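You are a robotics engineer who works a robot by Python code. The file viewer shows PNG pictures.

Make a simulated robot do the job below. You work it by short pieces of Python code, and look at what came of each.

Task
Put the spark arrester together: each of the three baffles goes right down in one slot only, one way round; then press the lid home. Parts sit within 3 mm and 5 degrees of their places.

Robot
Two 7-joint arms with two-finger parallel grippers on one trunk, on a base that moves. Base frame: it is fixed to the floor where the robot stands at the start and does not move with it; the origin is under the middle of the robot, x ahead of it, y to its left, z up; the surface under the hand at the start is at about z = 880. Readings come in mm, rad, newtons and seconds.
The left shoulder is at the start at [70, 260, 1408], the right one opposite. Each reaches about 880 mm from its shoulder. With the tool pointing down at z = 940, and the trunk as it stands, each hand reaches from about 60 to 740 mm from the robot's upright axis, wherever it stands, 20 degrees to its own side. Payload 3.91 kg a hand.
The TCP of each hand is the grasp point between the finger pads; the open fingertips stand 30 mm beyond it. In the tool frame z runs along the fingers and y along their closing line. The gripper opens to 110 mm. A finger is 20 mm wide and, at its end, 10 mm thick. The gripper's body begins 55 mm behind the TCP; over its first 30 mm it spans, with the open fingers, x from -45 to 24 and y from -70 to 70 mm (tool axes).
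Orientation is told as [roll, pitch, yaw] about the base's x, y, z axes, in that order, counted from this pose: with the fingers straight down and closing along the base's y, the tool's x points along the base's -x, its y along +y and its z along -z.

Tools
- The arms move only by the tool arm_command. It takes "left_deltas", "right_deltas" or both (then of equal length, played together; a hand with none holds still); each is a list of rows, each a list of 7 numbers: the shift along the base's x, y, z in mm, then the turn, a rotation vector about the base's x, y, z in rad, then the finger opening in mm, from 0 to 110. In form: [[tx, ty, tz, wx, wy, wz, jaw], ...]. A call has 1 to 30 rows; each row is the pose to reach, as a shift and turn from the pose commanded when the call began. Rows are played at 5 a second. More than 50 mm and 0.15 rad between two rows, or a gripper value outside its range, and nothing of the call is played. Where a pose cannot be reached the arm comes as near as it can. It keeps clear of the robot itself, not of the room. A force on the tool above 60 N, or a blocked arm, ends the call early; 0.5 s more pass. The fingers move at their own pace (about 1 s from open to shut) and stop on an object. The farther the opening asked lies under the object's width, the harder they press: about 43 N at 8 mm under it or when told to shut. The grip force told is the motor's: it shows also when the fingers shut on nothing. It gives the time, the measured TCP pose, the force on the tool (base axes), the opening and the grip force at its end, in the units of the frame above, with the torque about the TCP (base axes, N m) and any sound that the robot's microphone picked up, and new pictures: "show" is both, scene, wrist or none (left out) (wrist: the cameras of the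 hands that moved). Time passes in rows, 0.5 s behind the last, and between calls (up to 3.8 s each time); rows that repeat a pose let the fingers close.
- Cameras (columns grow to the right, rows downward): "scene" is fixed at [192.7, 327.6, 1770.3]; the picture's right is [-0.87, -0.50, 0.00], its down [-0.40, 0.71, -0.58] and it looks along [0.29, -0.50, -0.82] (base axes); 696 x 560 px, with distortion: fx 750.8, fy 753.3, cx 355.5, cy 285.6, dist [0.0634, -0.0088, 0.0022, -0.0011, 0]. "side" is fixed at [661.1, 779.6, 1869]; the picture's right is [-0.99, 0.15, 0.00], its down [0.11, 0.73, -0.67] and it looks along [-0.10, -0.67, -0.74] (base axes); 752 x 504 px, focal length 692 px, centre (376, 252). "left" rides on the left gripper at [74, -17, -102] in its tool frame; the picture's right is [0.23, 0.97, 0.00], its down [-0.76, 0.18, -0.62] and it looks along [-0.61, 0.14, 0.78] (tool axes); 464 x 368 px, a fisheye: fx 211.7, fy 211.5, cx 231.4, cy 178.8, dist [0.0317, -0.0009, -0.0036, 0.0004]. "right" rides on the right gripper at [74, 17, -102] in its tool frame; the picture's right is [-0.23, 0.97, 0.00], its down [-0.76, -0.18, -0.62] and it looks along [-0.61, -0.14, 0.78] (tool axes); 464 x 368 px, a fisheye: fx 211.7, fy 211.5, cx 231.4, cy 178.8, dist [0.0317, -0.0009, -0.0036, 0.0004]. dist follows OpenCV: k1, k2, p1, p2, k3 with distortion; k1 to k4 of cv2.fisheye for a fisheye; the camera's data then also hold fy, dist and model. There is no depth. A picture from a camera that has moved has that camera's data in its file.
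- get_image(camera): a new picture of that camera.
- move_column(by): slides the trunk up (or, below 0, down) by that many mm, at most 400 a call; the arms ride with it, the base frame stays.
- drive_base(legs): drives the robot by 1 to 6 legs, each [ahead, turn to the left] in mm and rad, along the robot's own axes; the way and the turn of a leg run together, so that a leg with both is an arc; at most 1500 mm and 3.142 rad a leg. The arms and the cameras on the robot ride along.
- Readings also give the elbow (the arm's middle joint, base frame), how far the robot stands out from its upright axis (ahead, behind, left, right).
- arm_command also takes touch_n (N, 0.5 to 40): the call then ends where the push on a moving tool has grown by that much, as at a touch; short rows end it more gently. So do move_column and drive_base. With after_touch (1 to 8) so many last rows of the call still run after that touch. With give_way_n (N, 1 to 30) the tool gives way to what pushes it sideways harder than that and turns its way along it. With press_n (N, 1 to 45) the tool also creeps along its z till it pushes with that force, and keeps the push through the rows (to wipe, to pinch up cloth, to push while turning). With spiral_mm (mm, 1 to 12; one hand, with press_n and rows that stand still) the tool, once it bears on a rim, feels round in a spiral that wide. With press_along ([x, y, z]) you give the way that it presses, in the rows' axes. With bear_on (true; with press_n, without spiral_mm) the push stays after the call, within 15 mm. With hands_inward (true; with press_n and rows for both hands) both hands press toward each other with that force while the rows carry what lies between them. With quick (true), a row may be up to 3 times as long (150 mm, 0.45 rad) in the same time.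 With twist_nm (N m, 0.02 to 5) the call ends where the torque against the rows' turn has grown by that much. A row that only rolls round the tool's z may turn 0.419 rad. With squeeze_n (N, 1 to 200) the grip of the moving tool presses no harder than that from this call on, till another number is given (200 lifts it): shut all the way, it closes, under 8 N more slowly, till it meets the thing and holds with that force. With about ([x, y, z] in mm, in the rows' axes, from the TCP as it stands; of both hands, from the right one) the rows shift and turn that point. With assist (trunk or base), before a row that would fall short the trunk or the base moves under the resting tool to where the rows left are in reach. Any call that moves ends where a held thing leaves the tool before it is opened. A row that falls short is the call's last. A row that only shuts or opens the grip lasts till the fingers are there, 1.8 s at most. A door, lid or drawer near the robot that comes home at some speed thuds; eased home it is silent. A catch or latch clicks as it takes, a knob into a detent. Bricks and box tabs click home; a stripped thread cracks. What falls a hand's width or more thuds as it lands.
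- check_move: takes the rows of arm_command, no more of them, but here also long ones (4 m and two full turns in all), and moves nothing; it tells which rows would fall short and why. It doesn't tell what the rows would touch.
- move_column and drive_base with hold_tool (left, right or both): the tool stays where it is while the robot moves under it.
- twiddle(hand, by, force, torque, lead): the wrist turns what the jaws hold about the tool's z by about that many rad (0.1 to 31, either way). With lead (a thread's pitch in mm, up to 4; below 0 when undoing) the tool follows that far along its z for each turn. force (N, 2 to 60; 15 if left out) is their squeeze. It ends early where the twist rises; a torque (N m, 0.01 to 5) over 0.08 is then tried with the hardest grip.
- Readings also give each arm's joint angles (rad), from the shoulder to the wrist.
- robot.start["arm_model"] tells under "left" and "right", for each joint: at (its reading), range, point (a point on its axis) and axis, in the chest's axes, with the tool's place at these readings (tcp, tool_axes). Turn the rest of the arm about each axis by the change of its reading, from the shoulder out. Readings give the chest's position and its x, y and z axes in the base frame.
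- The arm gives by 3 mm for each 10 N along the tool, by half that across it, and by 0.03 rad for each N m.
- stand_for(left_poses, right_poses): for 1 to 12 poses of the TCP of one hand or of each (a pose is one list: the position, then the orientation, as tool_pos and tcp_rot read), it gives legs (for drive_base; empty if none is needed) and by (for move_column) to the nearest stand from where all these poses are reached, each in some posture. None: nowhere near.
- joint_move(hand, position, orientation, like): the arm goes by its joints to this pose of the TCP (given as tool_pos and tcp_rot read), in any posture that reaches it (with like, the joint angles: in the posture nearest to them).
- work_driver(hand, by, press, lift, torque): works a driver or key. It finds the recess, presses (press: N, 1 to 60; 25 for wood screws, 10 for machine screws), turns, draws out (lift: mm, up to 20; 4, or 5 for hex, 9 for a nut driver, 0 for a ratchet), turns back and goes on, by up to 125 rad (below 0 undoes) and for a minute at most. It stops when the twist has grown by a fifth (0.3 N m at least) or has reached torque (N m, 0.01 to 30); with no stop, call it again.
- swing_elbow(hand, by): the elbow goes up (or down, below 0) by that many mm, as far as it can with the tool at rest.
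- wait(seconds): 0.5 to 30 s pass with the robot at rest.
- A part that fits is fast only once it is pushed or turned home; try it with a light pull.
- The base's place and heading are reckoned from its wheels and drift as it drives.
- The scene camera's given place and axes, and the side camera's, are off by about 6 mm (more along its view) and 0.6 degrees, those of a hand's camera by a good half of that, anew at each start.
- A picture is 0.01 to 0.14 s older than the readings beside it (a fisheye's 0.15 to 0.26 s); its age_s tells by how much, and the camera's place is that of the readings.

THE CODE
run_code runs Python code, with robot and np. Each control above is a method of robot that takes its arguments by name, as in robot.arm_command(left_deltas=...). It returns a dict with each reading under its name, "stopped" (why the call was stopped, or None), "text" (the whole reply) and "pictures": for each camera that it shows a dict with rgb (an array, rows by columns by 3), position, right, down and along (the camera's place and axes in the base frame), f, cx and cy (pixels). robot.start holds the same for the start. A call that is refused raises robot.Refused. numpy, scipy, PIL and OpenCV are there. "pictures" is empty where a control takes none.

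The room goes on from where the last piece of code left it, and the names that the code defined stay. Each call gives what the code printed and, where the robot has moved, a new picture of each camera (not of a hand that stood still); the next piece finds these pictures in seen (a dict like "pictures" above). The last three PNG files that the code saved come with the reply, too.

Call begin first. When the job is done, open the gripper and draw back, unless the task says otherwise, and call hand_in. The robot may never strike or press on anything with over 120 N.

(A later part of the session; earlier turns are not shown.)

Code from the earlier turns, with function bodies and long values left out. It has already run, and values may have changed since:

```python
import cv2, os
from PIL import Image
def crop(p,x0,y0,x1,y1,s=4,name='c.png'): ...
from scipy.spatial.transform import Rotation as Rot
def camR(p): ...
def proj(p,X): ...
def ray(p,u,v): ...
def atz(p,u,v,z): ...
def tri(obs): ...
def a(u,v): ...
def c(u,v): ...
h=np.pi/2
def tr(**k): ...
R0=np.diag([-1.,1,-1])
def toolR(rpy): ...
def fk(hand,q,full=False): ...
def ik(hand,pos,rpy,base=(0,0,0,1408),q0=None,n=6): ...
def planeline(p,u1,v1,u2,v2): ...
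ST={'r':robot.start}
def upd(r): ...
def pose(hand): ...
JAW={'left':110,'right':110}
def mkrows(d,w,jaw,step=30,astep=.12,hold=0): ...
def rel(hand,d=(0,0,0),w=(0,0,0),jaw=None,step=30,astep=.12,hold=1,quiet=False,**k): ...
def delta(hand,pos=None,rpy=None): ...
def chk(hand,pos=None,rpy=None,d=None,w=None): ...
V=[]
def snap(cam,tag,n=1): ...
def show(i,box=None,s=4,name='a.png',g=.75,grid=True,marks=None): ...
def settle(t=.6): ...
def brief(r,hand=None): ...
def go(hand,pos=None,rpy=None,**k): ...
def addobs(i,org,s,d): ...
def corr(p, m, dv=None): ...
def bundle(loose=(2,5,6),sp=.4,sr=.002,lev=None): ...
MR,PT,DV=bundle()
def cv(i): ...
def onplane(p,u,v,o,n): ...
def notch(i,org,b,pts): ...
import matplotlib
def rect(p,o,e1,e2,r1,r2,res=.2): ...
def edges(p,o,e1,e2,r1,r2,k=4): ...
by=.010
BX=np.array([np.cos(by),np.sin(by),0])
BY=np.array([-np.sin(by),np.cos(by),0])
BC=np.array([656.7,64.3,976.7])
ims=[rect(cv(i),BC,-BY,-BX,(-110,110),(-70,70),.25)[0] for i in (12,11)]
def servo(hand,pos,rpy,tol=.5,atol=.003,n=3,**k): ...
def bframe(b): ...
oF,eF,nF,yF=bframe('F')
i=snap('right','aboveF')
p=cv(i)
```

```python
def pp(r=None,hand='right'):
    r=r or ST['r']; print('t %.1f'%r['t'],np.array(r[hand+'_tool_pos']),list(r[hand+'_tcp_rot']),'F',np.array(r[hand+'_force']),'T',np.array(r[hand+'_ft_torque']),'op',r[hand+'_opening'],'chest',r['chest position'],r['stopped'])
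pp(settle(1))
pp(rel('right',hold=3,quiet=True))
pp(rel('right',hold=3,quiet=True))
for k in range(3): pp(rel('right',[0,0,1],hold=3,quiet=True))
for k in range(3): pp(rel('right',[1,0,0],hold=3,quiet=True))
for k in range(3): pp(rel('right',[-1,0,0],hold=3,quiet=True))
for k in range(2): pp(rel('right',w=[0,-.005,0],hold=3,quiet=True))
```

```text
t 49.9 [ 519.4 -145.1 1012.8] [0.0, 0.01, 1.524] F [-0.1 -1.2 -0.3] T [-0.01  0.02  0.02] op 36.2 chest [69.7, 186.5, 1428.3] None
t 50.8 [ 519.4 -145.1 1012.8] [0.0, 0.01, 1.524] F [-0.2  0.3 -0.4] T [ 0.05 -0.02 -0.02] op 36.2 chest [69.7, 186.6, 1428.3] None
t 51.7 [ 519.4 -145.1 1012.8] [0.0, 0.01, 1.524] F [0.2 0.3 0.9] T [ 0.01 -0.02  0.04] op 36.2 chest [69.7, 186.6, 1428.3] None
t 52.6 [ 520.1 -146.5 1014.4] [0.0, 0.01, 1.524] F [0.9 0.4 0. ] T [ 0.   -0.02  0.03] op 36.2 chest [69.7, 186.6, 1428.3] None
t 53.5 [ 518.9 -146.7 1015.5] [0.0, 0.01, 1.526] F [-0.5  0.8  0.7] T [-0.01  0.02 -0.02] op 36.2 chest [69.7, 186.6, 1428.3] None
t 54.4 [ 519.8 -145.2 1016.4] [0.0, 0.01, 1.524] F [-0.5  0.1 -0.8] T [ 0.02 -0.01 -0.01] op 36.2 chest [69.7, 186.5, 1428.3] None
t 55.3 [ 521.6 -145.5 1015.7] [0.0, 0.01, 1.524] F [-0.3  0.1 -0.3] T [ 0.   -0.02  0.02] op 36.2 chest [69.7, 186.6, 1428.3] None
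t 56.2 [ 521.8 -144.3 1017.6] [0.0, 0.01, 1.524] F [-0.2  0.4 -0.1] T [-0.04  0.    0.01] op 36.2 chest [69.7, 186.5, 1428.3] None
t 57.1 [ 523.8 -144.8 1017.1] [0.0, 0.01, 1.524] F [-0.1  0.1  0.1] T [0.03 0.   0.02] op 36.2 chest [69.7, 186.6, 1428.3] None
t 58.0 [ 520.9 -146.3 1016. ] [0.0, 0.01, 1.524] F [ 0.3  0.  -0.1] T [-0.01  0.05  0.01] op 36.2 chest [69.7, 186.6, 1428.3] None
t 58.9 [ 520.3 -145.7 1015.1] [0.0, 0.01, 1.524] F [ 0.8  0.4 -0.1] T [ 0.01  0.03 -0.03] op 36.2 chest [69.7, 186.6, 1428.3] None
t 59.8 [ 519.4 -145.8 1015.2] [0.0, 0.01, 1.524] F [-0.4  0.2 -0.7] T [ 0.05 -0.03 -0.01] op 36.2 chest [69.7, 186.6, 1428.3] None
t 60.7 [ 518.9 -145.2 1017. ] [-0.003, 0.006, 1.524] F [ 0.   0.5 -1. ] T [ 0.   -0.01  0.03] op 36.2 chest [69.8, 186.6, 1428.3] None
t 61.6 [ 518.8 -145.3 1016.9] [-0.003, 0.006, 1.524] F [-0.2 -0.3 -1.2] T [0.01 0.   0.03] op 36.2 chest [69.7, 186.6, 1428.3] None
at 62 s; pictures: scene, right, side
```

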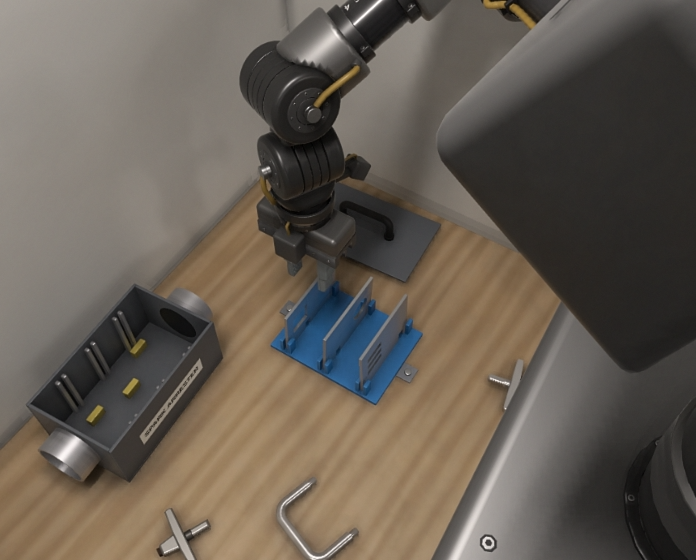

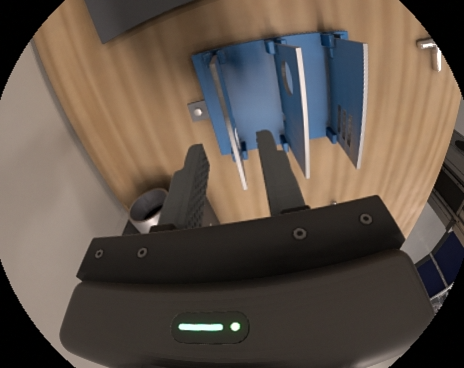

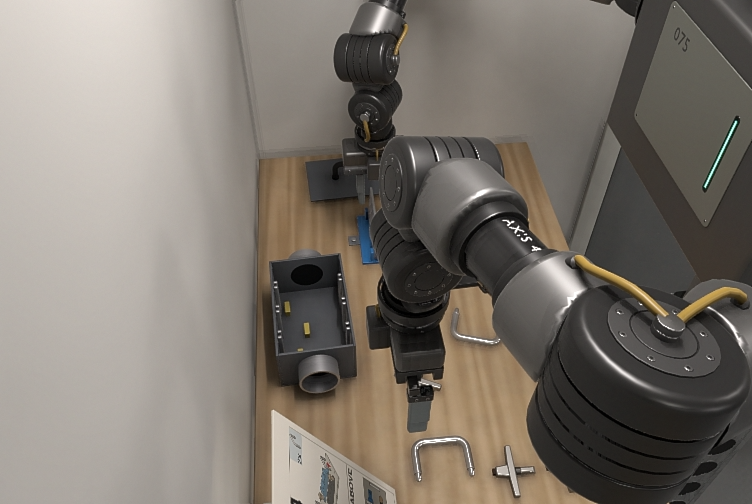

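```python
E={'p':np.array([519.6,-145.55,1016.25]),'R':toolR([-.0015,.001,1.524]),'vp':.05,'vr':.002**2,'lp':None,'lr':None}
def rpyof(R): return Rot.from_matrix(R@R0.T).as_euler('xyz')
def fuse(r,d=np.zeros(3),w=np.zeros(3),reset=False):
    pm=np.array(r['right_tool_pos']); Rm=toolR(r['right_tcp_rot'])
    E['p']=E['p']+d; E['R']=Rot.from_rotvec(w).as_matrix()@E['R']
    E['vp']+=(.05+.002*np.linalg.norm(d)+.3*np.linalg.norm(w))**2; E['vr']+=(.0002+.001*np.linalg.norm(w)+3e-6*np.linalg.norm(d))**2
    if reset or np.abs(pm-E['p']).max()>3.5: E['vp']=100.
    if E['lp'] is None or np.abs(pm-E['lp']).max()>.25 or E['vp']>50:
        k=E['vp']/(E['vp']+.5); E['p']=E['p']+k*(pm-E['p']); E['vp']*=1-k
    e=Rot.from_matrix(Rm@E['R'].T).as_rotvec()
    if np.abs(e).max()>.015: E['vr']=1.
    if E['lr'] is None or np.abs(np.array(r['right_tcp_rot'])-E['lr']).max()>.0015 or E['vr']>.5:
        k=E['vr']/(E['vr']+.003**2); E['R']=Rot.from_rotvec(k*e).as_matrix()@E['R']; E['vr']*=1-k
    E['lp']=pm; E['lr']=np.array(r['right_tcp_rot'])
def extra(r): return [l for l in r['text'].split('\n') if not l.startswith(('left_','right_','t:','trunk','robot x','stands','chest')) and 'joints allow' not in l]
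def mv(d=(0,0,0),w=(0,0,0),hold=3,**k):
    d=np.array(d,float); w=np.array(w,float)
    r=rel('right',d,w,hold=hold,quiet=True,**k); fuse(r,d,w,reset=bool(r['stopped']) or 'press_n' in k)
    print('t %.1f est'%r['t'],E['p'],np.round(rpyof(E['R']),4).tolist(),'read',np.array(r['right_tool_pos']),list(r['right_tcp_rot']),'\n    F',np.array(r['right_force']),'T',np.array(r['right_ft_torque']),'op',r['right_opening'],r['right_gripper_force'],'q7',r['right_joint angles'][6],'ymin',round(r['robot x, y, heading'][1]-r['stands out'][3]),r['stopped'],extra(r))
    return r
def to(pos=None,rpy=None,**k):
    d=np.zeros(3) if pos is None else np.array(pos,float)-E['p']
    w=np.zeros(3) if rpy is None else Rot.from_matrix(toolR(rpy)@E['R'].T).as_rotvec()
    return mv(d,w,**k)
to([oF[0],oF[1]-.3,985],[0,0,h+yF],step=10,touch_n=6)
to([oF[0],oF[1]-.3,958],[0,0,h+yF],step=10,touch_n=6)
settle(); i=snap('right','atF'); p=cv(i)
show(i,(120,0,360,240),4,'a.png',marks=proj(p,[PT[k] for k in ('Fp','Fm','Mp','Mm','R_fm','R_fp','Bf')]))
```

```text
t 63.6 est [ 519.1  -145.56  985.12] [-0.0009, 0.0019, 1.5244] read [ 519.2 -145.9  986.1] [-0.003, 0.006, 1.524] 
    F [-0.6  0.2  0.3] T [-0.01 -0.01  0.03] op 36.2 0.2 q7 1.047 ymin -392 None []
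t 65.5 est [ 519.13 -145.4   957.78] [0.0, 0.0, 1.5245] read [ 519.4 -144.5  956.1] [-0.003, 0.006, 1.524] 
    F [0.1 0.  0.4] T [-0.01  0.02 -0.01] op 36.2 0.0 q7 1.005 ymin -387 None []
at 66 s; pictures: scene, right, side, a.png
```

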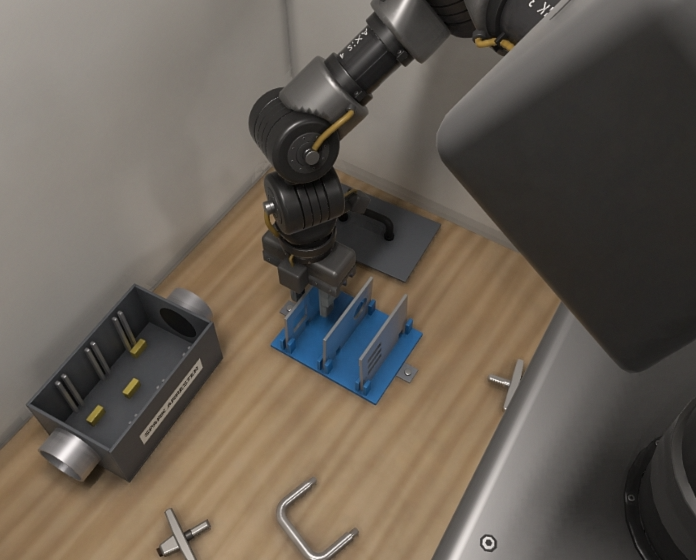

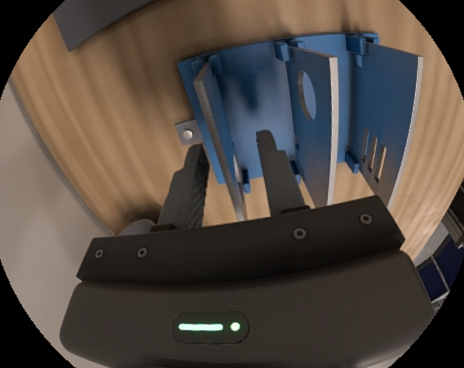

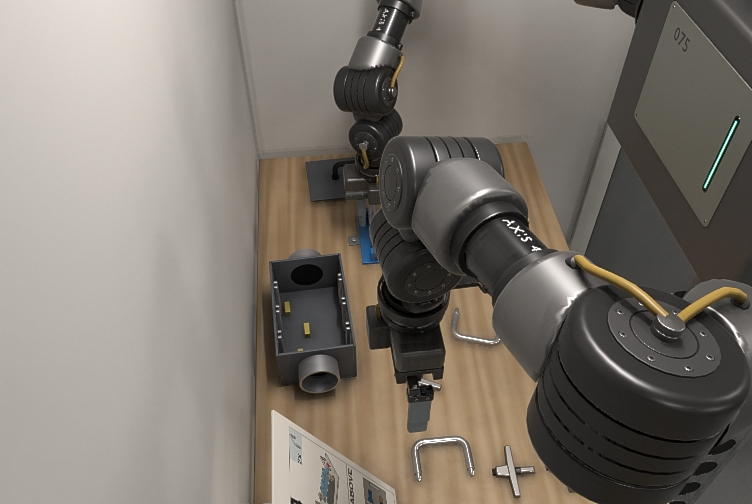

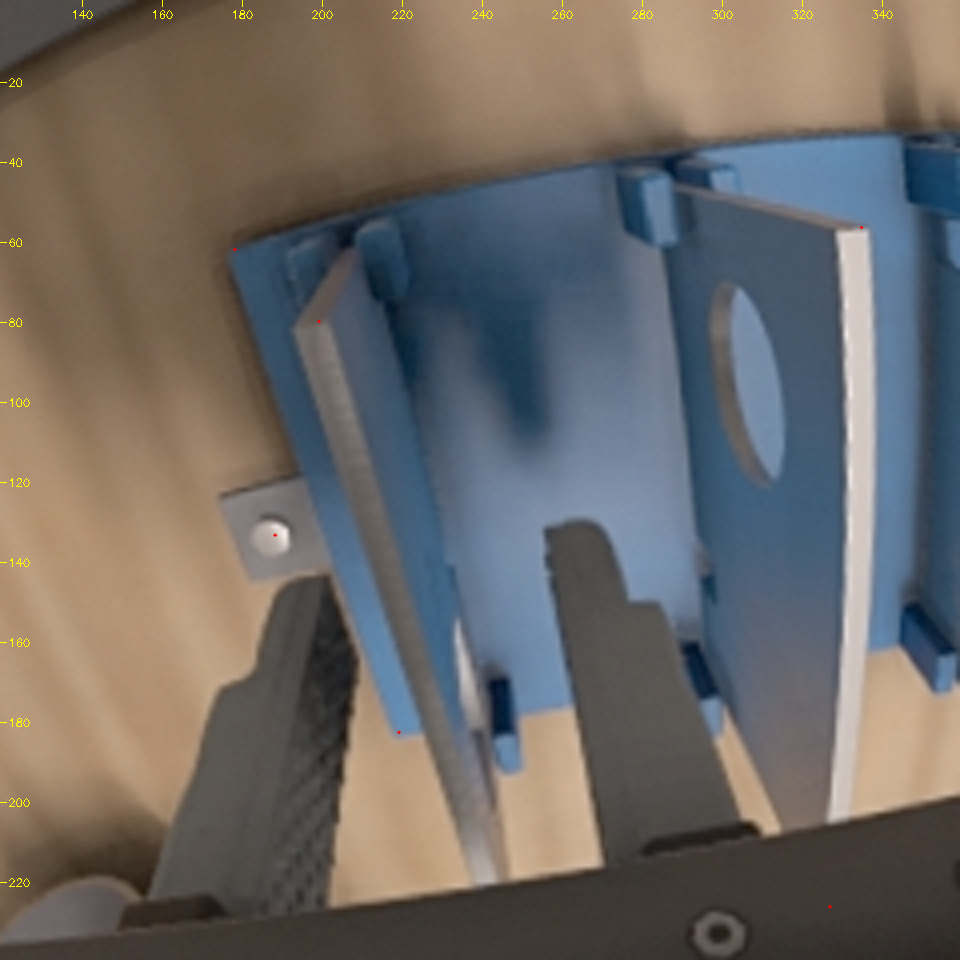

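```python
mv(jaw=14,hold=2)
mv(jaw=0,hold=5)
pp(settle(1)); i=snap('right','gripF'); p=cv(i); print(i)
show(i,(120,0,360,240),4,'a.png',marks=proj(p,[PT[k] for k in ('Fp','Fm','Mp','Mm','R_fm','R_fp','Bf')]))
```

```text
t 67.3 est [ 519.13 -145.4   957.78] [0.0, 0.0, 1.5245] read [ 519.6 -144.6  956. ] [-0.003, 0.006, 1.524] 
    F [ 0.1  0.  -0.7] T [-0.04  0.    0.  ] op 13.9 0.1 q7 1.005 ymin -387 None []
t 69.1 est [ 519.48 -145.38  957.79] [-0.0032, 0.001, 1.5246] read [ 522.2 -145.2  957.9] [-0.013, 0.004, 1.525] 
    F [ 4.4 -0.3 -0.3] T [ 0.02 -0.22  0.01] op 3.3 42.5 q7 1.004 ymin -387 None []
t 70.1 [ 522.2 -145.2  957.9] [-0.013, 0.004, 1.525] F [4.2 0.2 0.3] T [-0.01 -0.2   0.  ] op 3.3 chest [69.9, 188.2, 1429.2] None
17
at 70 s; pictures: scene, right, side, a.png
```

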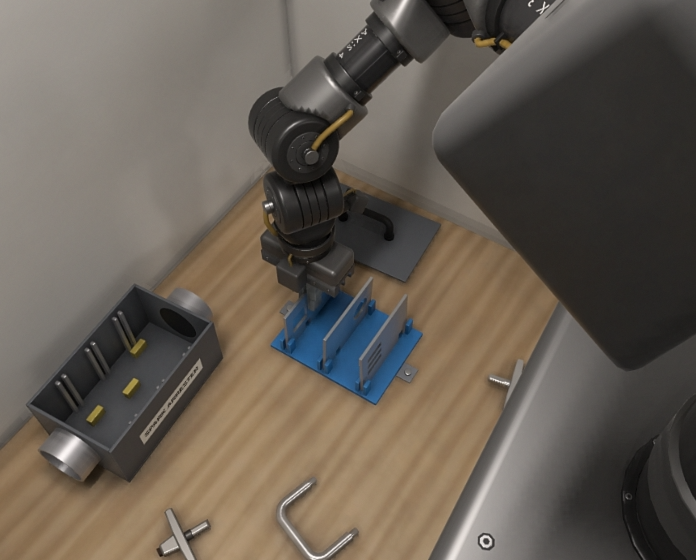

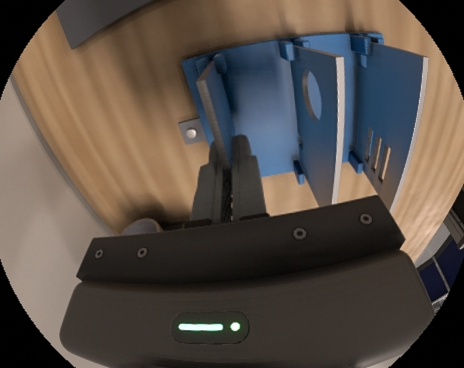

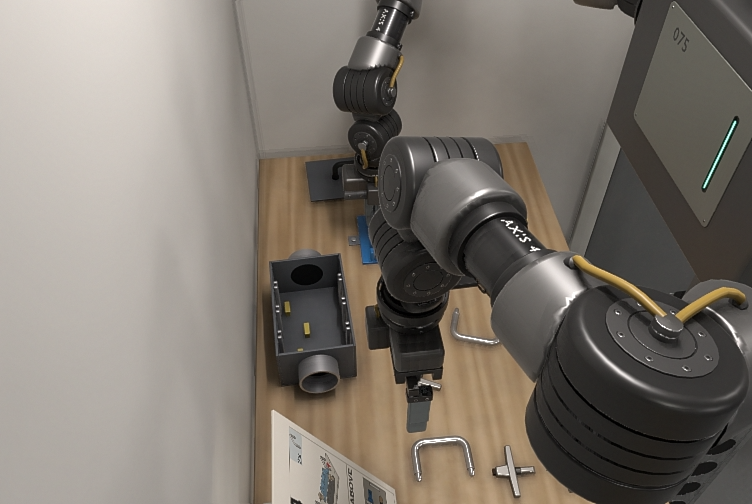

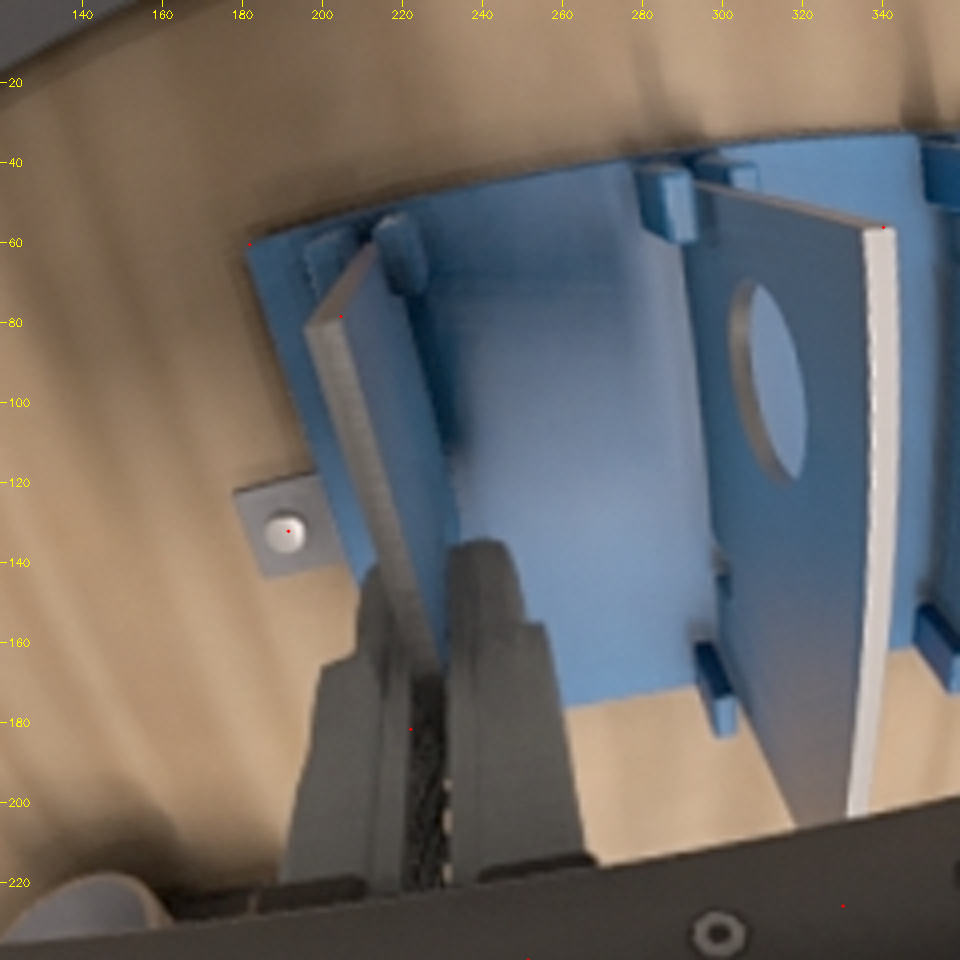

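```python
E['p']=np.array([519.13,-145.4,957.78]); E['R']=toolR([0,0,1.5245])
def mvn(d=(0,0,0),w=(0,0,0),**k):
    # move in contact: no fusing of readings
    p,R=E['p']+np.array(d,float),Rot.from_rotvec(w).as_matrix()@E['R']; vp,vr=E['vp'],E['vr']
    r=mv(d,w,**k)
    if not r['stopped']: E.update(p=p,R=R,vp=vp,vr=vr)
    return r
mvn(3*nF)
mvn([0,0,6],step=3,touch_n=10)
mv([0,0,30],step=6,touch_n=10)
```

```text
t 71.0 est [ 522.19 -145.51  957.79] [-0.0014, 0.0012, 1.5244] read [ 522.7 -145.3  957.9] [-0.007, 0.006, 1.524] 
    F [0.5 0.7 0.3] T [-0.02 -0.05  0.  ] op 3.3 43.3 q7 0.998 ymin -386 None []
t 72.2 est [ 522.07 -145.46  963.79] [0.0, 0.0, 1.5245] read [ 521.6 -144.8  963.9] [-0.007, 0.006, 1.524] 
    F [ 0.8  0.  -0.6] T [-0.02 -0.03  0.04] op 3.4 42.5 q7 1.009 ymin -387 None []
t 74.2 est [ 522.01 -145.58  993.77] [0.0, 0.0, 1.5245] read [ 521.2 -145.9  993.7] [-0.007, 0.006, 1.524] 
    F [ 0.4  0.5 -1. ] T [-0.01  0.01 -0.01] op 3.5 43.0 q7 1.058 ymin -393 None []
at 74 s; pictures: scene, right, side
```

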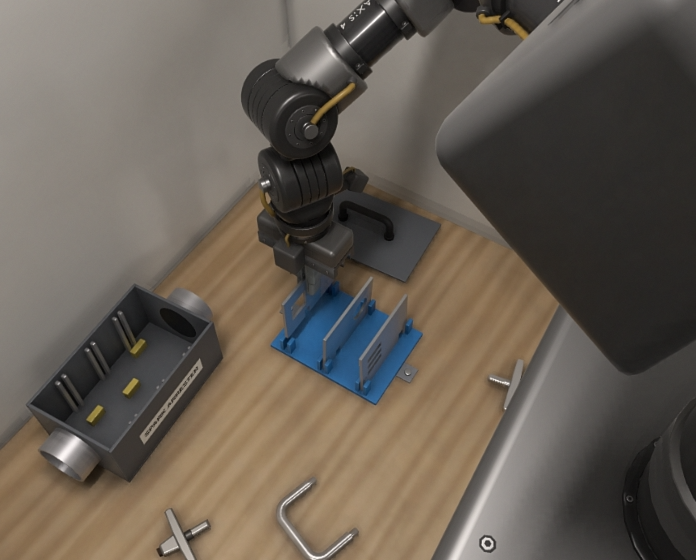

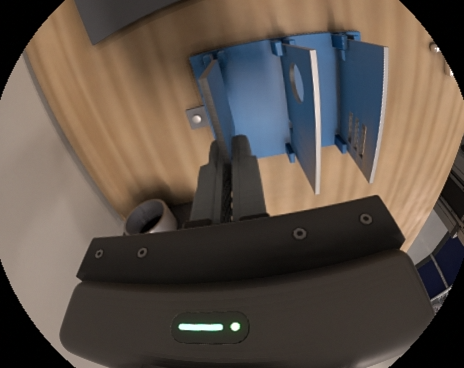

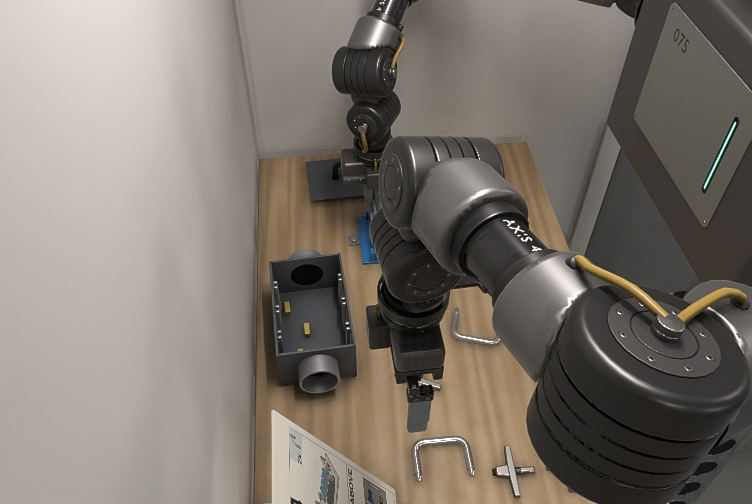

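```python
def chk2(pos,rpy):
    d=np.array(pos,float)-E['p']; w=Rot.from_matrix(toolR(rpy)@E['R'].T).as_rotvec(); t=robot.check_move(right_deltas=mkrows(d,w,JAW['right']))['text']; print(t); return t.startswith('every row')
if chk2([535,-135,1080],[0,0,1.5245]):
    to([522,-145,1050],hold=0); to([535,-135,1080],hold=1)
    if chk2([656.7,64.3,1075],[0,0,by]):
        to([656.7,64.3,1075],[0,0,by],step=20,astep=.1,hold=5)
        settle(); i=snap('right','overslot'); p=cv(i); print(i)
        show(i,(120,40,360,240),5,'a.png',marks=proj(p,[PT[k] for k in PT if k[0] in 'CKnf']))
        j=snap('scene','overslot'); show(j,(10,240,250,500),4,'b.png')
        j=snap('side','overslot'); show(j,(230,180,420,410),4,'c.png')
```

```text
every row is in reach
t 75.2 est [ 522.01 -144.96 1049.88] [0.0, 0.0, 1.5245] read [ 522.1 -144.7 1049.2] [-0.007, 0.006, 1.524] 
    F [-0.2  0.4 -0.2] T [0.   0.04 0.02] op 3.5 43.0 q7 1.131 ymin -401 None []
t 76.2 est [ 534.88 -134.99 1079.93] [0.0, 0.0, 1.5245] read [ 534.2 -134.9 1079.5] [-0.007, 0.006, 1.524] 
    F [ 0.6  0.1 -1.6] T [ 0.01 -0.02  0.04] op 3.5 42.8 q7 1.164 ymin -393 None []
every row is in reach
t 80.5 est [ 656.43   65.51 1075.47] [-0.0019, -0.0005, 0.0105] read [ 656.3   66.1 1075.7] [-0.004, -0.001, 0.011] 
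    F [ 1.1  1.  -0.5] T [-0.02  0.04  0.01] op 3.5 42.9 q7 2.59 ymin -183 None []
18
at 81 s; pictures: scene, right, side, a.png, b.png, c.png
```

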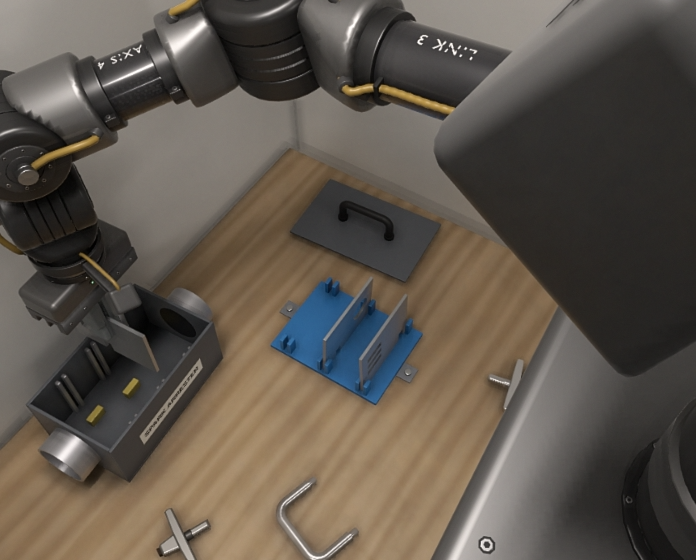

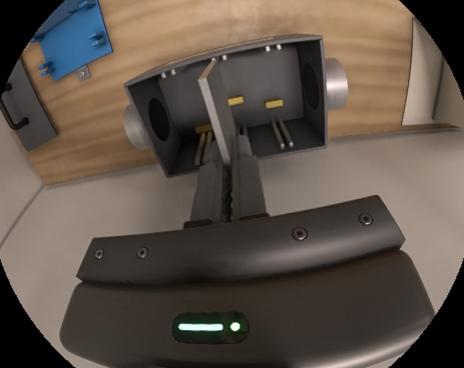

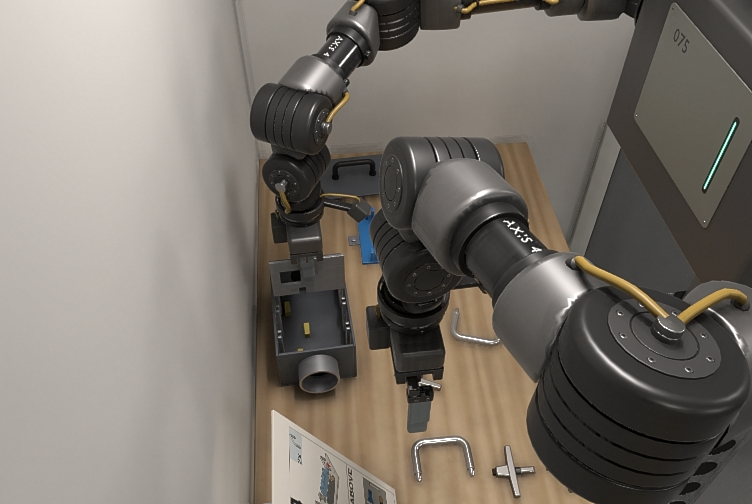

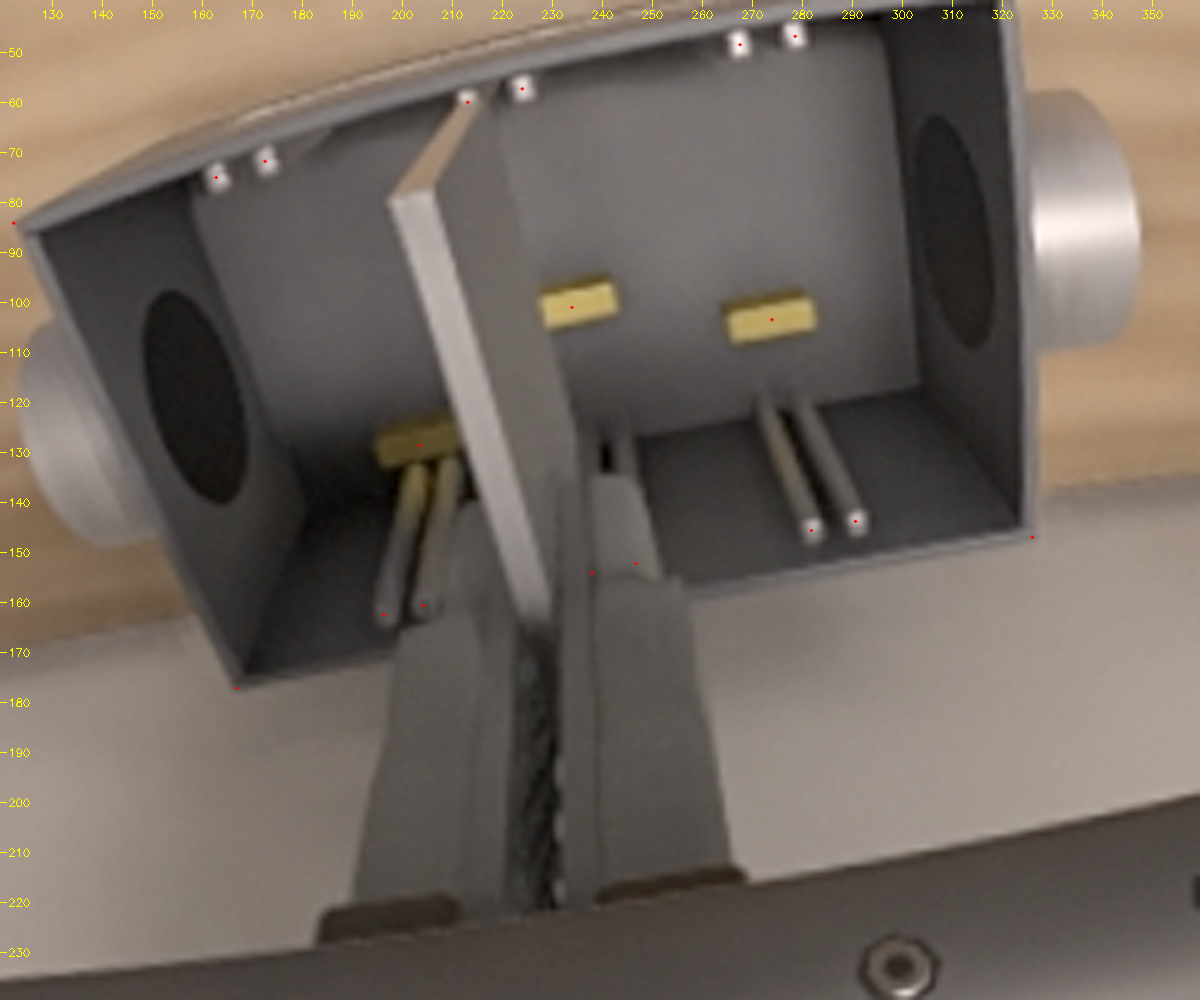

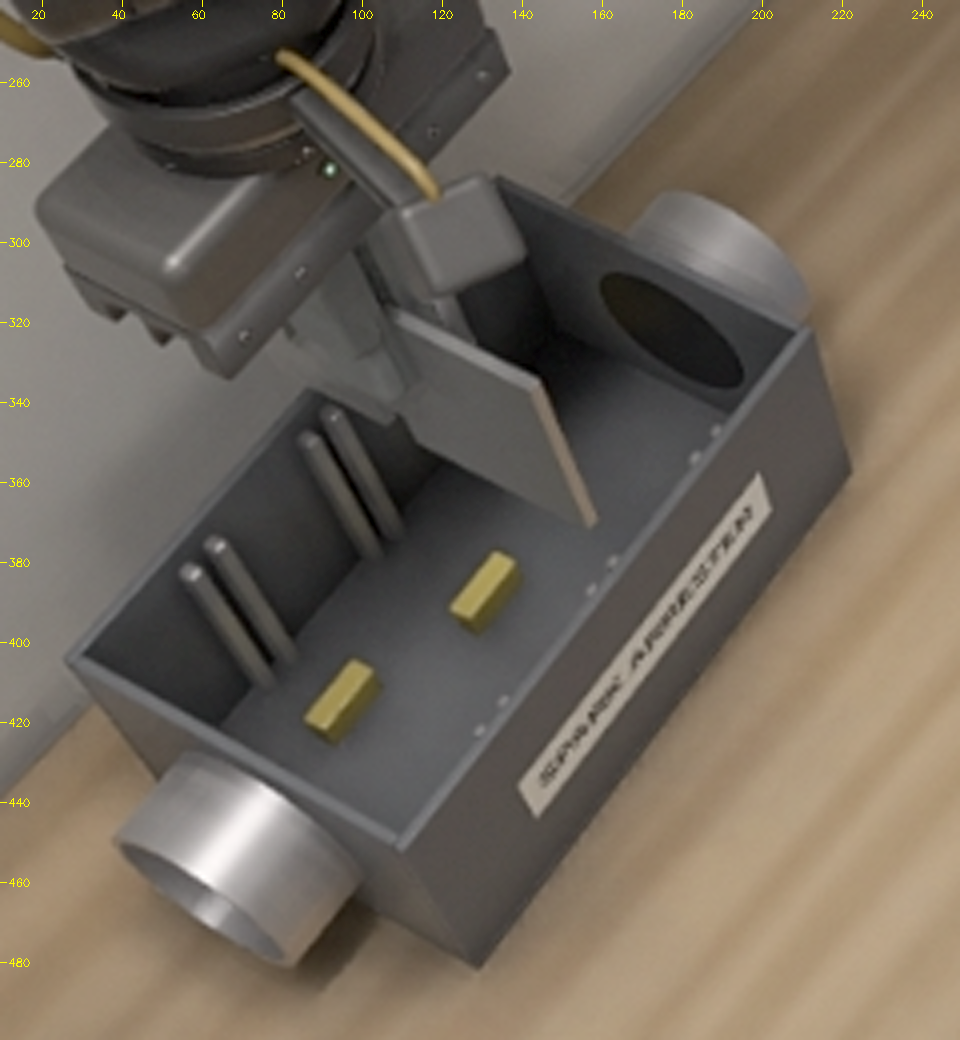

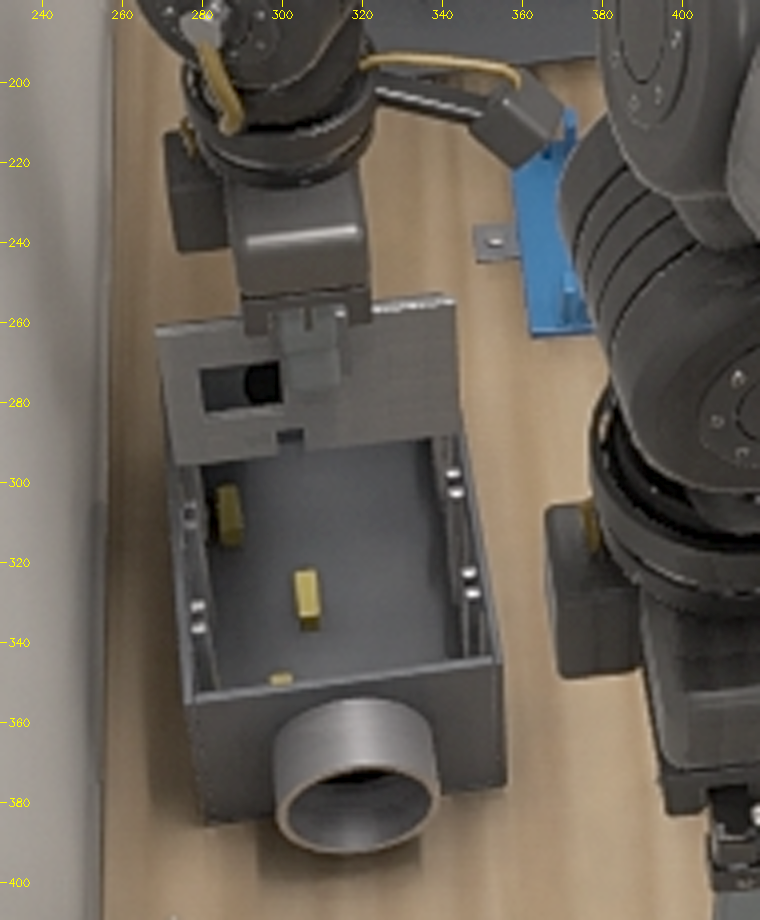

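```python
# nominal camera mount in the tool frame
ms=[(V[i]['R'].T@(np.array(V[i]['position'])-V[i]['tcp']), V[i]['R'].T@camR(V[i]).T) for i in (9,15,16,17,18)]
print([m[0] for m in ms])
CT=np.mean([m[0] for m in ms],0); CR=Rot.from_matrix(np.array([m[1] for m in ms])).mean().as_matrix()
def camat(pos,R,i):
    q=dict(V[i]); q['position']=pos+R@CT; q['right'],q['down'],q['along']=(R@CR).T; return corr(q,MR)
def intool(i): return camat(np.zeros(3),np.eye(3),i)
from scipy.ndimage import gaussian_filter1d as gf
def blob(p,X,rad=4.5):
    u,v=proj(p,X)[0]; g=p['rgb'].astype(float).mean(2)
    for _ in range(4):
        yy,xx=np.mgrid[int(v)-7:int(v)+8,int(u)-7:int(u)+8]; m=np.hypot(xx-u,yy-v)<rad; G=g[yy,xx]; wv=np.clip(G-np.percentile(G[m],35),0,None)*m
        u,v=(wv*xx).sum()/wv.sum(),(wv*yy).sum()/wv.sum()
    return u,v
# box edge model: (point, direction along, normal, length range, nominal)
def boxedges(p,verbose=True):
    out={}
    for nm,o,n,e,rg in [('near-y',BC-59.25*BX,BX,BY,(-85,-62)),('near0',BC-59.25*BX,BX,BY,(15,38)),('near+y',BC-59.25*BX,BX,BY,(62,85)),('far-y',BC+59.25*BX,BX,BY,(-90,-70)),('far+y',BC+59.25*BX,BX,BY,(65,88)),
                        ('-y n',BC-95.8*BY,BY,BX,(-55,-35)),('-y f',BC-95.8*BY,BY,BX,(25,50)),('+y n',BC+95.8*BY,BY,BX,(-55,-35)),('+y f',BC+95.8*BY,BY,BX,(25,50))]:
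        out[nm]=edges(p,o,n,e,(-2,2),rg,1)
    return out
i=18; pt=intool(i); X_,Y_,Z_=np.eye(3)
print('top face y',edges(pt,[0,0,-10.2],Y_,X_,(-5,5),(40,55),2),edges(pt,[0,0,-10.2],Y_,X_,(-5,5),(18,28),2),'top end x',edges(pt,[0,0,-10.2],X_,Y_,(54,63),(-1,1),1))
print('near face y',edges(pt,[58.3,0,0],Y_,Z_,(-5,5),(0,25),2),edges(pt,[58.3,0,0],Y_,Z_,(-5,5),(35,55),2))
print('bottom',[onplane(pt,120+(u+.5)/5-.5,40+(v+.5)/5-.5,np.array([0,0,72.6]),Z_) for u,v in [(462,103),(480,101)]])
p=camat(E['p'],E['R'],i); print(boxedges(p))
for k in ('n1a','n1b','n2b','n3a','n3b','f3a','f3b','K3'):
    print(k,atz(p,*blob(p,PT[k]),PT[k][2])-PT[k])
bp=[[58.3,-1.8,-10.2],[58.3,1.8,-10.2],[58.3,-1.8,72.6],[58.3,1.8,72.6],[20,1.8,72.6],[0,1.8,72.6],[20,-1.8,-10.2],[20,1.8,-10.2]]
show(i,(180,45,260,165),9,'a.png',marks=proj(pt,bp))
```

```text
[array([  74.48,   19.  , -102.74]), array([  74.7 ,   16.87, -102.96]), array([  73.45,   17.9 , -103.52]), array([  72.98,   18.17, -101.95]), array([  74.03,   15.41, -102.84])]
top face y [(-0.7, 165), (2.9, 145)] [(-0.75, 102), (2.9, 88)] top end x [(59.95, 86)]
near face y [(-2.8, 53), (1.55, 53)] [(-2.4, 58), (1.7, 43)]
bottom [array([58.19, -1.67, 72.6 ]), array([57.78,  1.16, 72.6 ])]
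{'near-y': [(0.85, 76)], 'near0': [(0.4, 87)], 'near+y': [(0.45, 104)], 'far-y': [(0.0, 13)], 'far+y': [(-0.25, 38)], '-y n': [(-1.2, 23)], '-y f': [(-0.85, 24)], '+y n': [(1.4, 85)], '+y f': [(1.45, 59)]}
n1a [-0.45  2.37  0.  ]
n1b [-0.47  2.28  0.  ]
n2b [-0.47  1.98  0.  ]
n3a [-0.4   1.69  0.  ]
n3b [-0.74  1.72  0.  ]
f3a [-0.98  1.98  0.  ]
f3b [-0.31  2.1   0.  ]
K3 [-0.18  0.81  0.  ]
at 81 s; pictures: a.png
```

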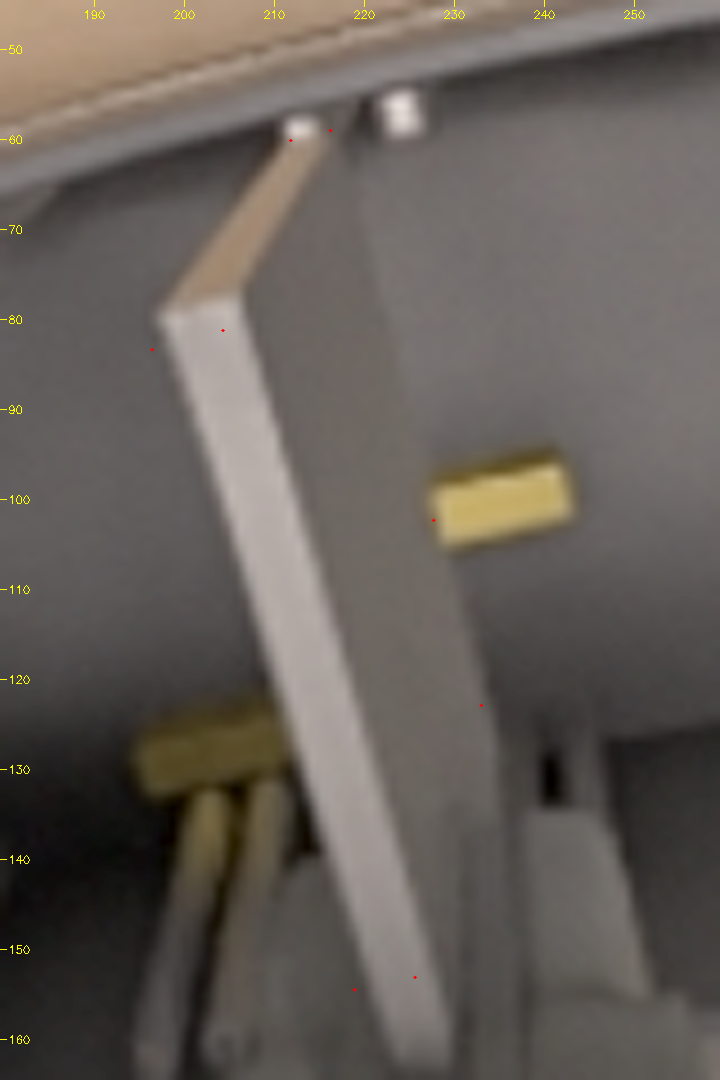

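```python
CT=np.array([74.,17,-102])
ids=[18]; cum=[0]
for k in range(4):
    mv([0,0,-4],hold=4); ids.append(snap('right','overslot')); cum.append(cum[-1]-4)
for i,c_ in zip(ids,cum):
    p=V[i]; print(np.array(p['position'])-[0,0,c_],np.round(camR(p)[[0,2]].ravel(),4).tolist())
    p=cv(i); print('    ',np.mean([atz(p,*blob(p,PT[k]),PT[k][2])-PT[k] for k in ('n1a','n1b','n3a','n3b')],0),np.mean([atz(p,*blob(p,PT[k]),PT[k][2])-PT[k] for k in ('f3a','f3b')],0))
```

```text
t 82.2 est [ 656.66   64.9  1071.24] [-0.0019, -0.0005, 0.0105] read [ 657.    64.  1070.9] [-0.003, 0.0, 0.01] 
    F [-0.5 -0.1 -0.8] T [-0.01  0.01  0.01] op 3.5 43.4 q7 2.587 ymin -182 None []
t 84.0 est [ 656.41   64.49 1067.46] [-0.0029, -0.0003, 0.0103] read [ 655.8   63.5 1068. ] [-0.005, 0.0, 0.01] 
    F [-0.7  0.2 -0.5] T [0.02 0.   0.02] op 3.5 42.9 q7 2.595 ymin -181 None []
t 85.1 est [ 656.34   64.13 1063.38] [-0.003, -0.0002, 0.0102] read [ 656.1   62.9 1063.1] [-0.003, 0.0, 0.01] 
    F [ 0.1 -0.2 -0.7] T [-0.04 -0.01 -0.01] op 3.5 42.9 q7 2.609 ymin -181 None []
t 86.2 est [ 656.48   64.1  1059.46] [-0.0034, -0.0002, 0.0102] read [ 657.1   64.  1059.8] [-0.005, 0.0, 0.01] 
    F [-0.3  0.3 -1. ] T [-0.04  0.04  0.  ] op 3.5 42.9 q7 2.604 ymin -180 None []
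[ 582.1   81.  1178.4] [0.2164, 0.9763, -0.004, 0.6093, -0.1382, -0.7809]
     [-0.5   0.21  0.  ] [-0.52  0.27  0.  ]
[ 581.3   80.9 1177.4] [0.2185, 0.9758, -0.004, 0.6078, -0.1392, -0.7818]
     [-1.73  0.42  0.  ] [-2.31  0.06  0.  ]
[ 582.1   80.2 1177.2] [0.218, 0.9759, -0.0049, 0.6071, -0.1396, -0.7823]
     [-1.37 -0.25  0.  ] [-3.15 -0.98  0.  ]
[ 582.1   81.7 1178.3] [0.2176, 0.976, -0.0029, 0.6077, -0.1378, -0.7822]
     [-0.5   1.33  0.  ] [-1.03  1.1   0.  ]
[ 581.6   81.6 1178.8] [0.2184, 0.9758, -0.0039, 0.6074, -0.1391, -0.7821]
     [-1.04  0.97  0.  ] [-1.43  0.73  0.  ]
at 86 s; pictures: scene, right, side
```

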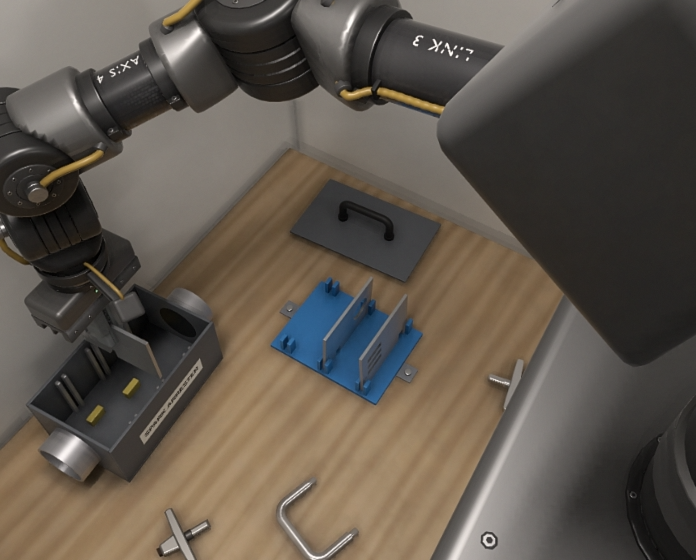

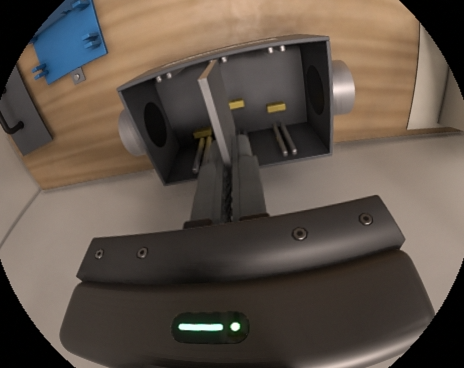

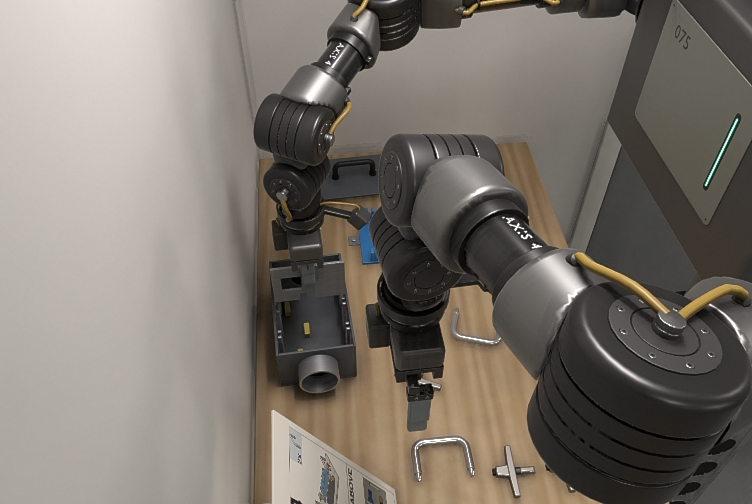

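```python
i=ids[-1]; pt=intool(i)
print('top face y',edges(pt,[0,0,-10.2],Y_,X_,(-5,5),(40,55),2),edges(pt,[0,0,-10.2],Y_,X_,(-5,5),(18,28),2),'top end x',edges(pt,[0,0,-10.2],X_,Y_,(54,63),(-1,1),1))
print('near face y',edges(pt,[58.3,0,0],Y_,Z_,(-5,5),(0,25),2),edges(pt,[58.3,0,0],Y_,Z_,(-5,5),(35,55),2))
p=camat(E['p'],E['R'],i); print(boxedges(p))
print([ (k,atz(p,*blob(p,PT[k]),PT[k][2])-PT[k]) for k in ('n1a','n1b','n2b','n3a','n3b','f3a','f3b')])
show(i,(185,45,245,105),14,'a.png',marks=proj(pt,bp))
j=snap('side','overslot'); show(j,(258,250,360,370),9,'b.png')
```

```text
top face y [(-1.0, 165), (2.6, 148)] [(-1.1, 102), (2.55, 88)] top end x [(60.1, 88)]
near face y [(-3.35, 61), (1.0, 61)] [(-3.1, 74), (1.2, 45)]
{'near-y': [(0.75, 81)], 'near0': [(0.3, 87)], 'near+y': [(0.35, 111)], 'far-y': [(-1.05, 17)], 'far+y': [(-1.2, 50)], '-y n': [(1.35, 49)], '-y f': [(-1.55, 19)], '+y n': [(-1.0, 95)], '+y f': [(-0.75, 64)]}
[('n1a', array([-0.23,  0.93,  0.  ])), ('n1b', array([-0.14,  0.72,  0.  ])), ('n2b', array([-0.35,  0.21,  0.  ])), ('n3a', array([-0.31, -0.48,  0.  ])), ('n3b', array([-0.35, -0.54,  0.  ])), ('f3a', array([-1.87, -0.18,  0.  ])), ('f3b', array([-1.1, -0.2,  0. ]))]
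at 86 s; pictures: a.png, b.png
```

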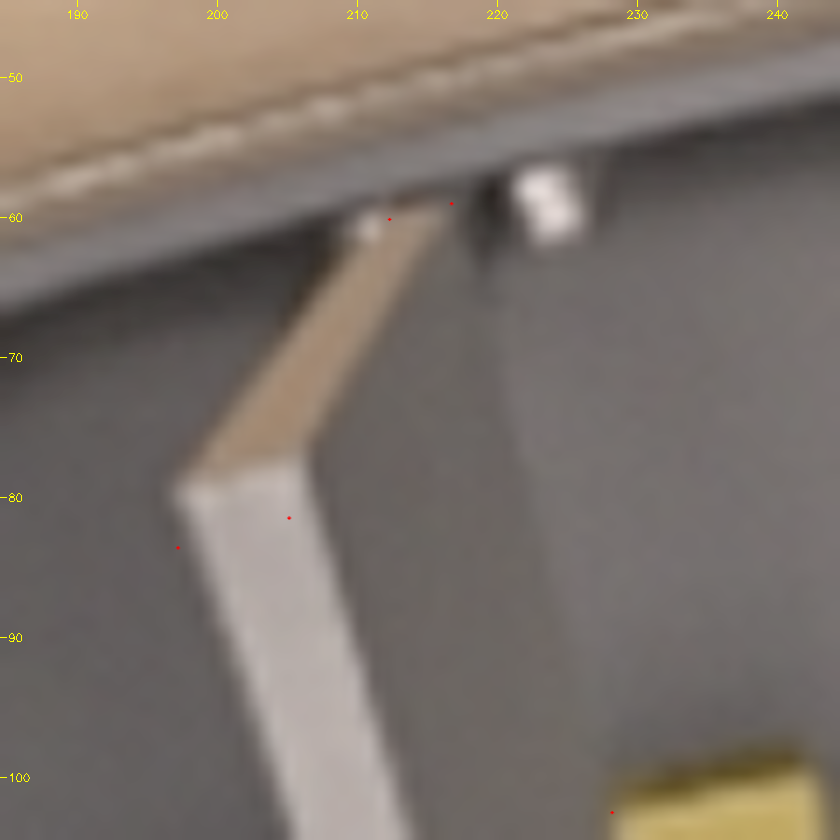

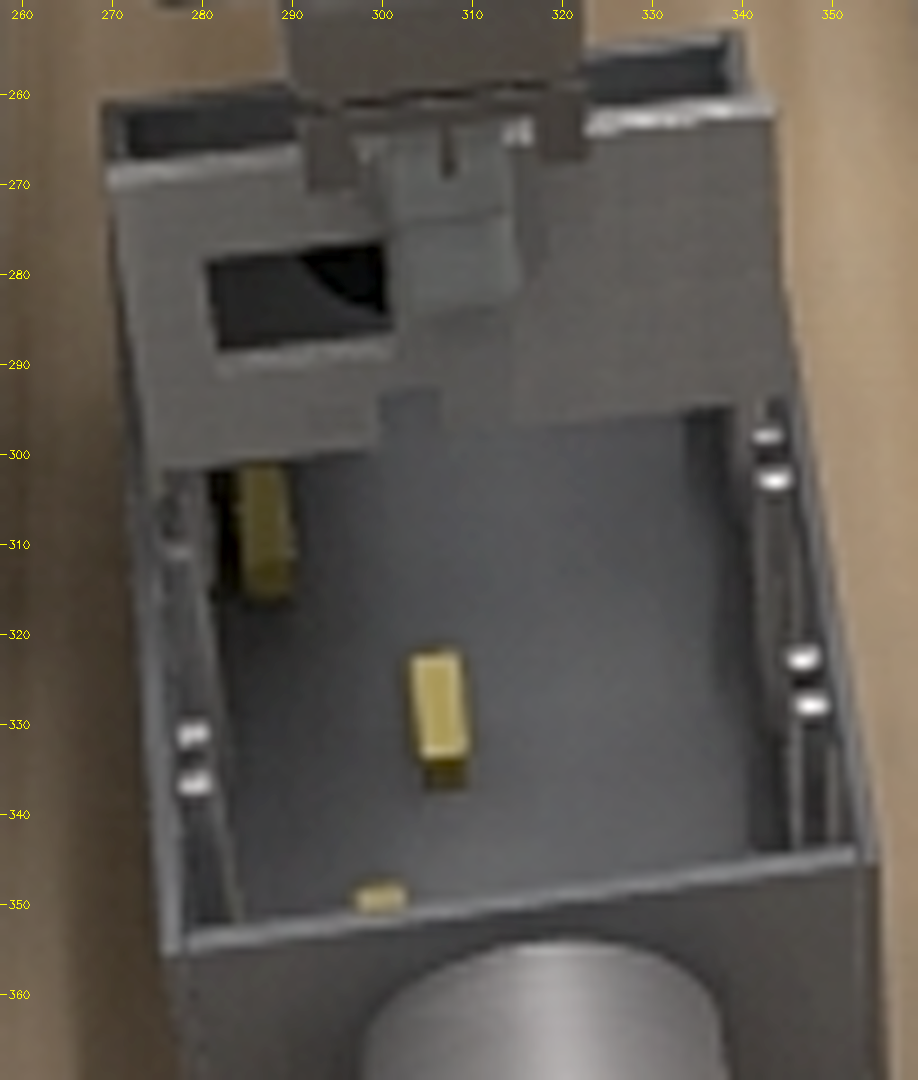

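```python
mv([.6,.3,0],[.002,.008,0])
mv([0,0,-7],step=2,touch_n=4)
i=snap('right','ins'); show(i,(185,45,245,105),12,'a.png',marks=proj(pt,bp))
r=mv([0,0,-8],step=1,touch_n=4)
i=snap('right','ins'); show(i,(185,45,245,105),12,'b.png',marks=proj(pt,bp))
```

```text
t 87.1 est [ 657.14   64.52 1059.58] [-0.0026, 0.008, 0.0102] read [ 657.4   65.1 1060.2] [-0.009, 0.009, 0.01] 
    F [ 0.   0.4 -0.5] T [-0.01 -0.02  0.03] op 3.5 43.3 q7 2.595 ymin -177 None []
t 88.7 est [ 657.31   64.44 1052.54] [-0.0026, 0.008, 0.0102] read [ 658.3   64.  1052.3] [-0.009, 0.009, 0.01] 
    F [ 0.4  0.3 -0.7] T [-0.04  0.02 -0.02] op 3.5 43.2 q7 2.585 ymin -175 None []
t 91.1 est [ 657.28   64.34 1044.57] [-0.0036, 0.0078, 0.0101] read [ 657.1   63.7 1044.8] [-0.009, 0.007, 0.01] 
    F [ 1.  -0.3 -0.9] T [ 0.01 -0.06  0.  ] op 3.5 42.7 q7 2.581 ymin -175 None []
at 91 s; pictures: scene, right, side, a.png, b.png
```

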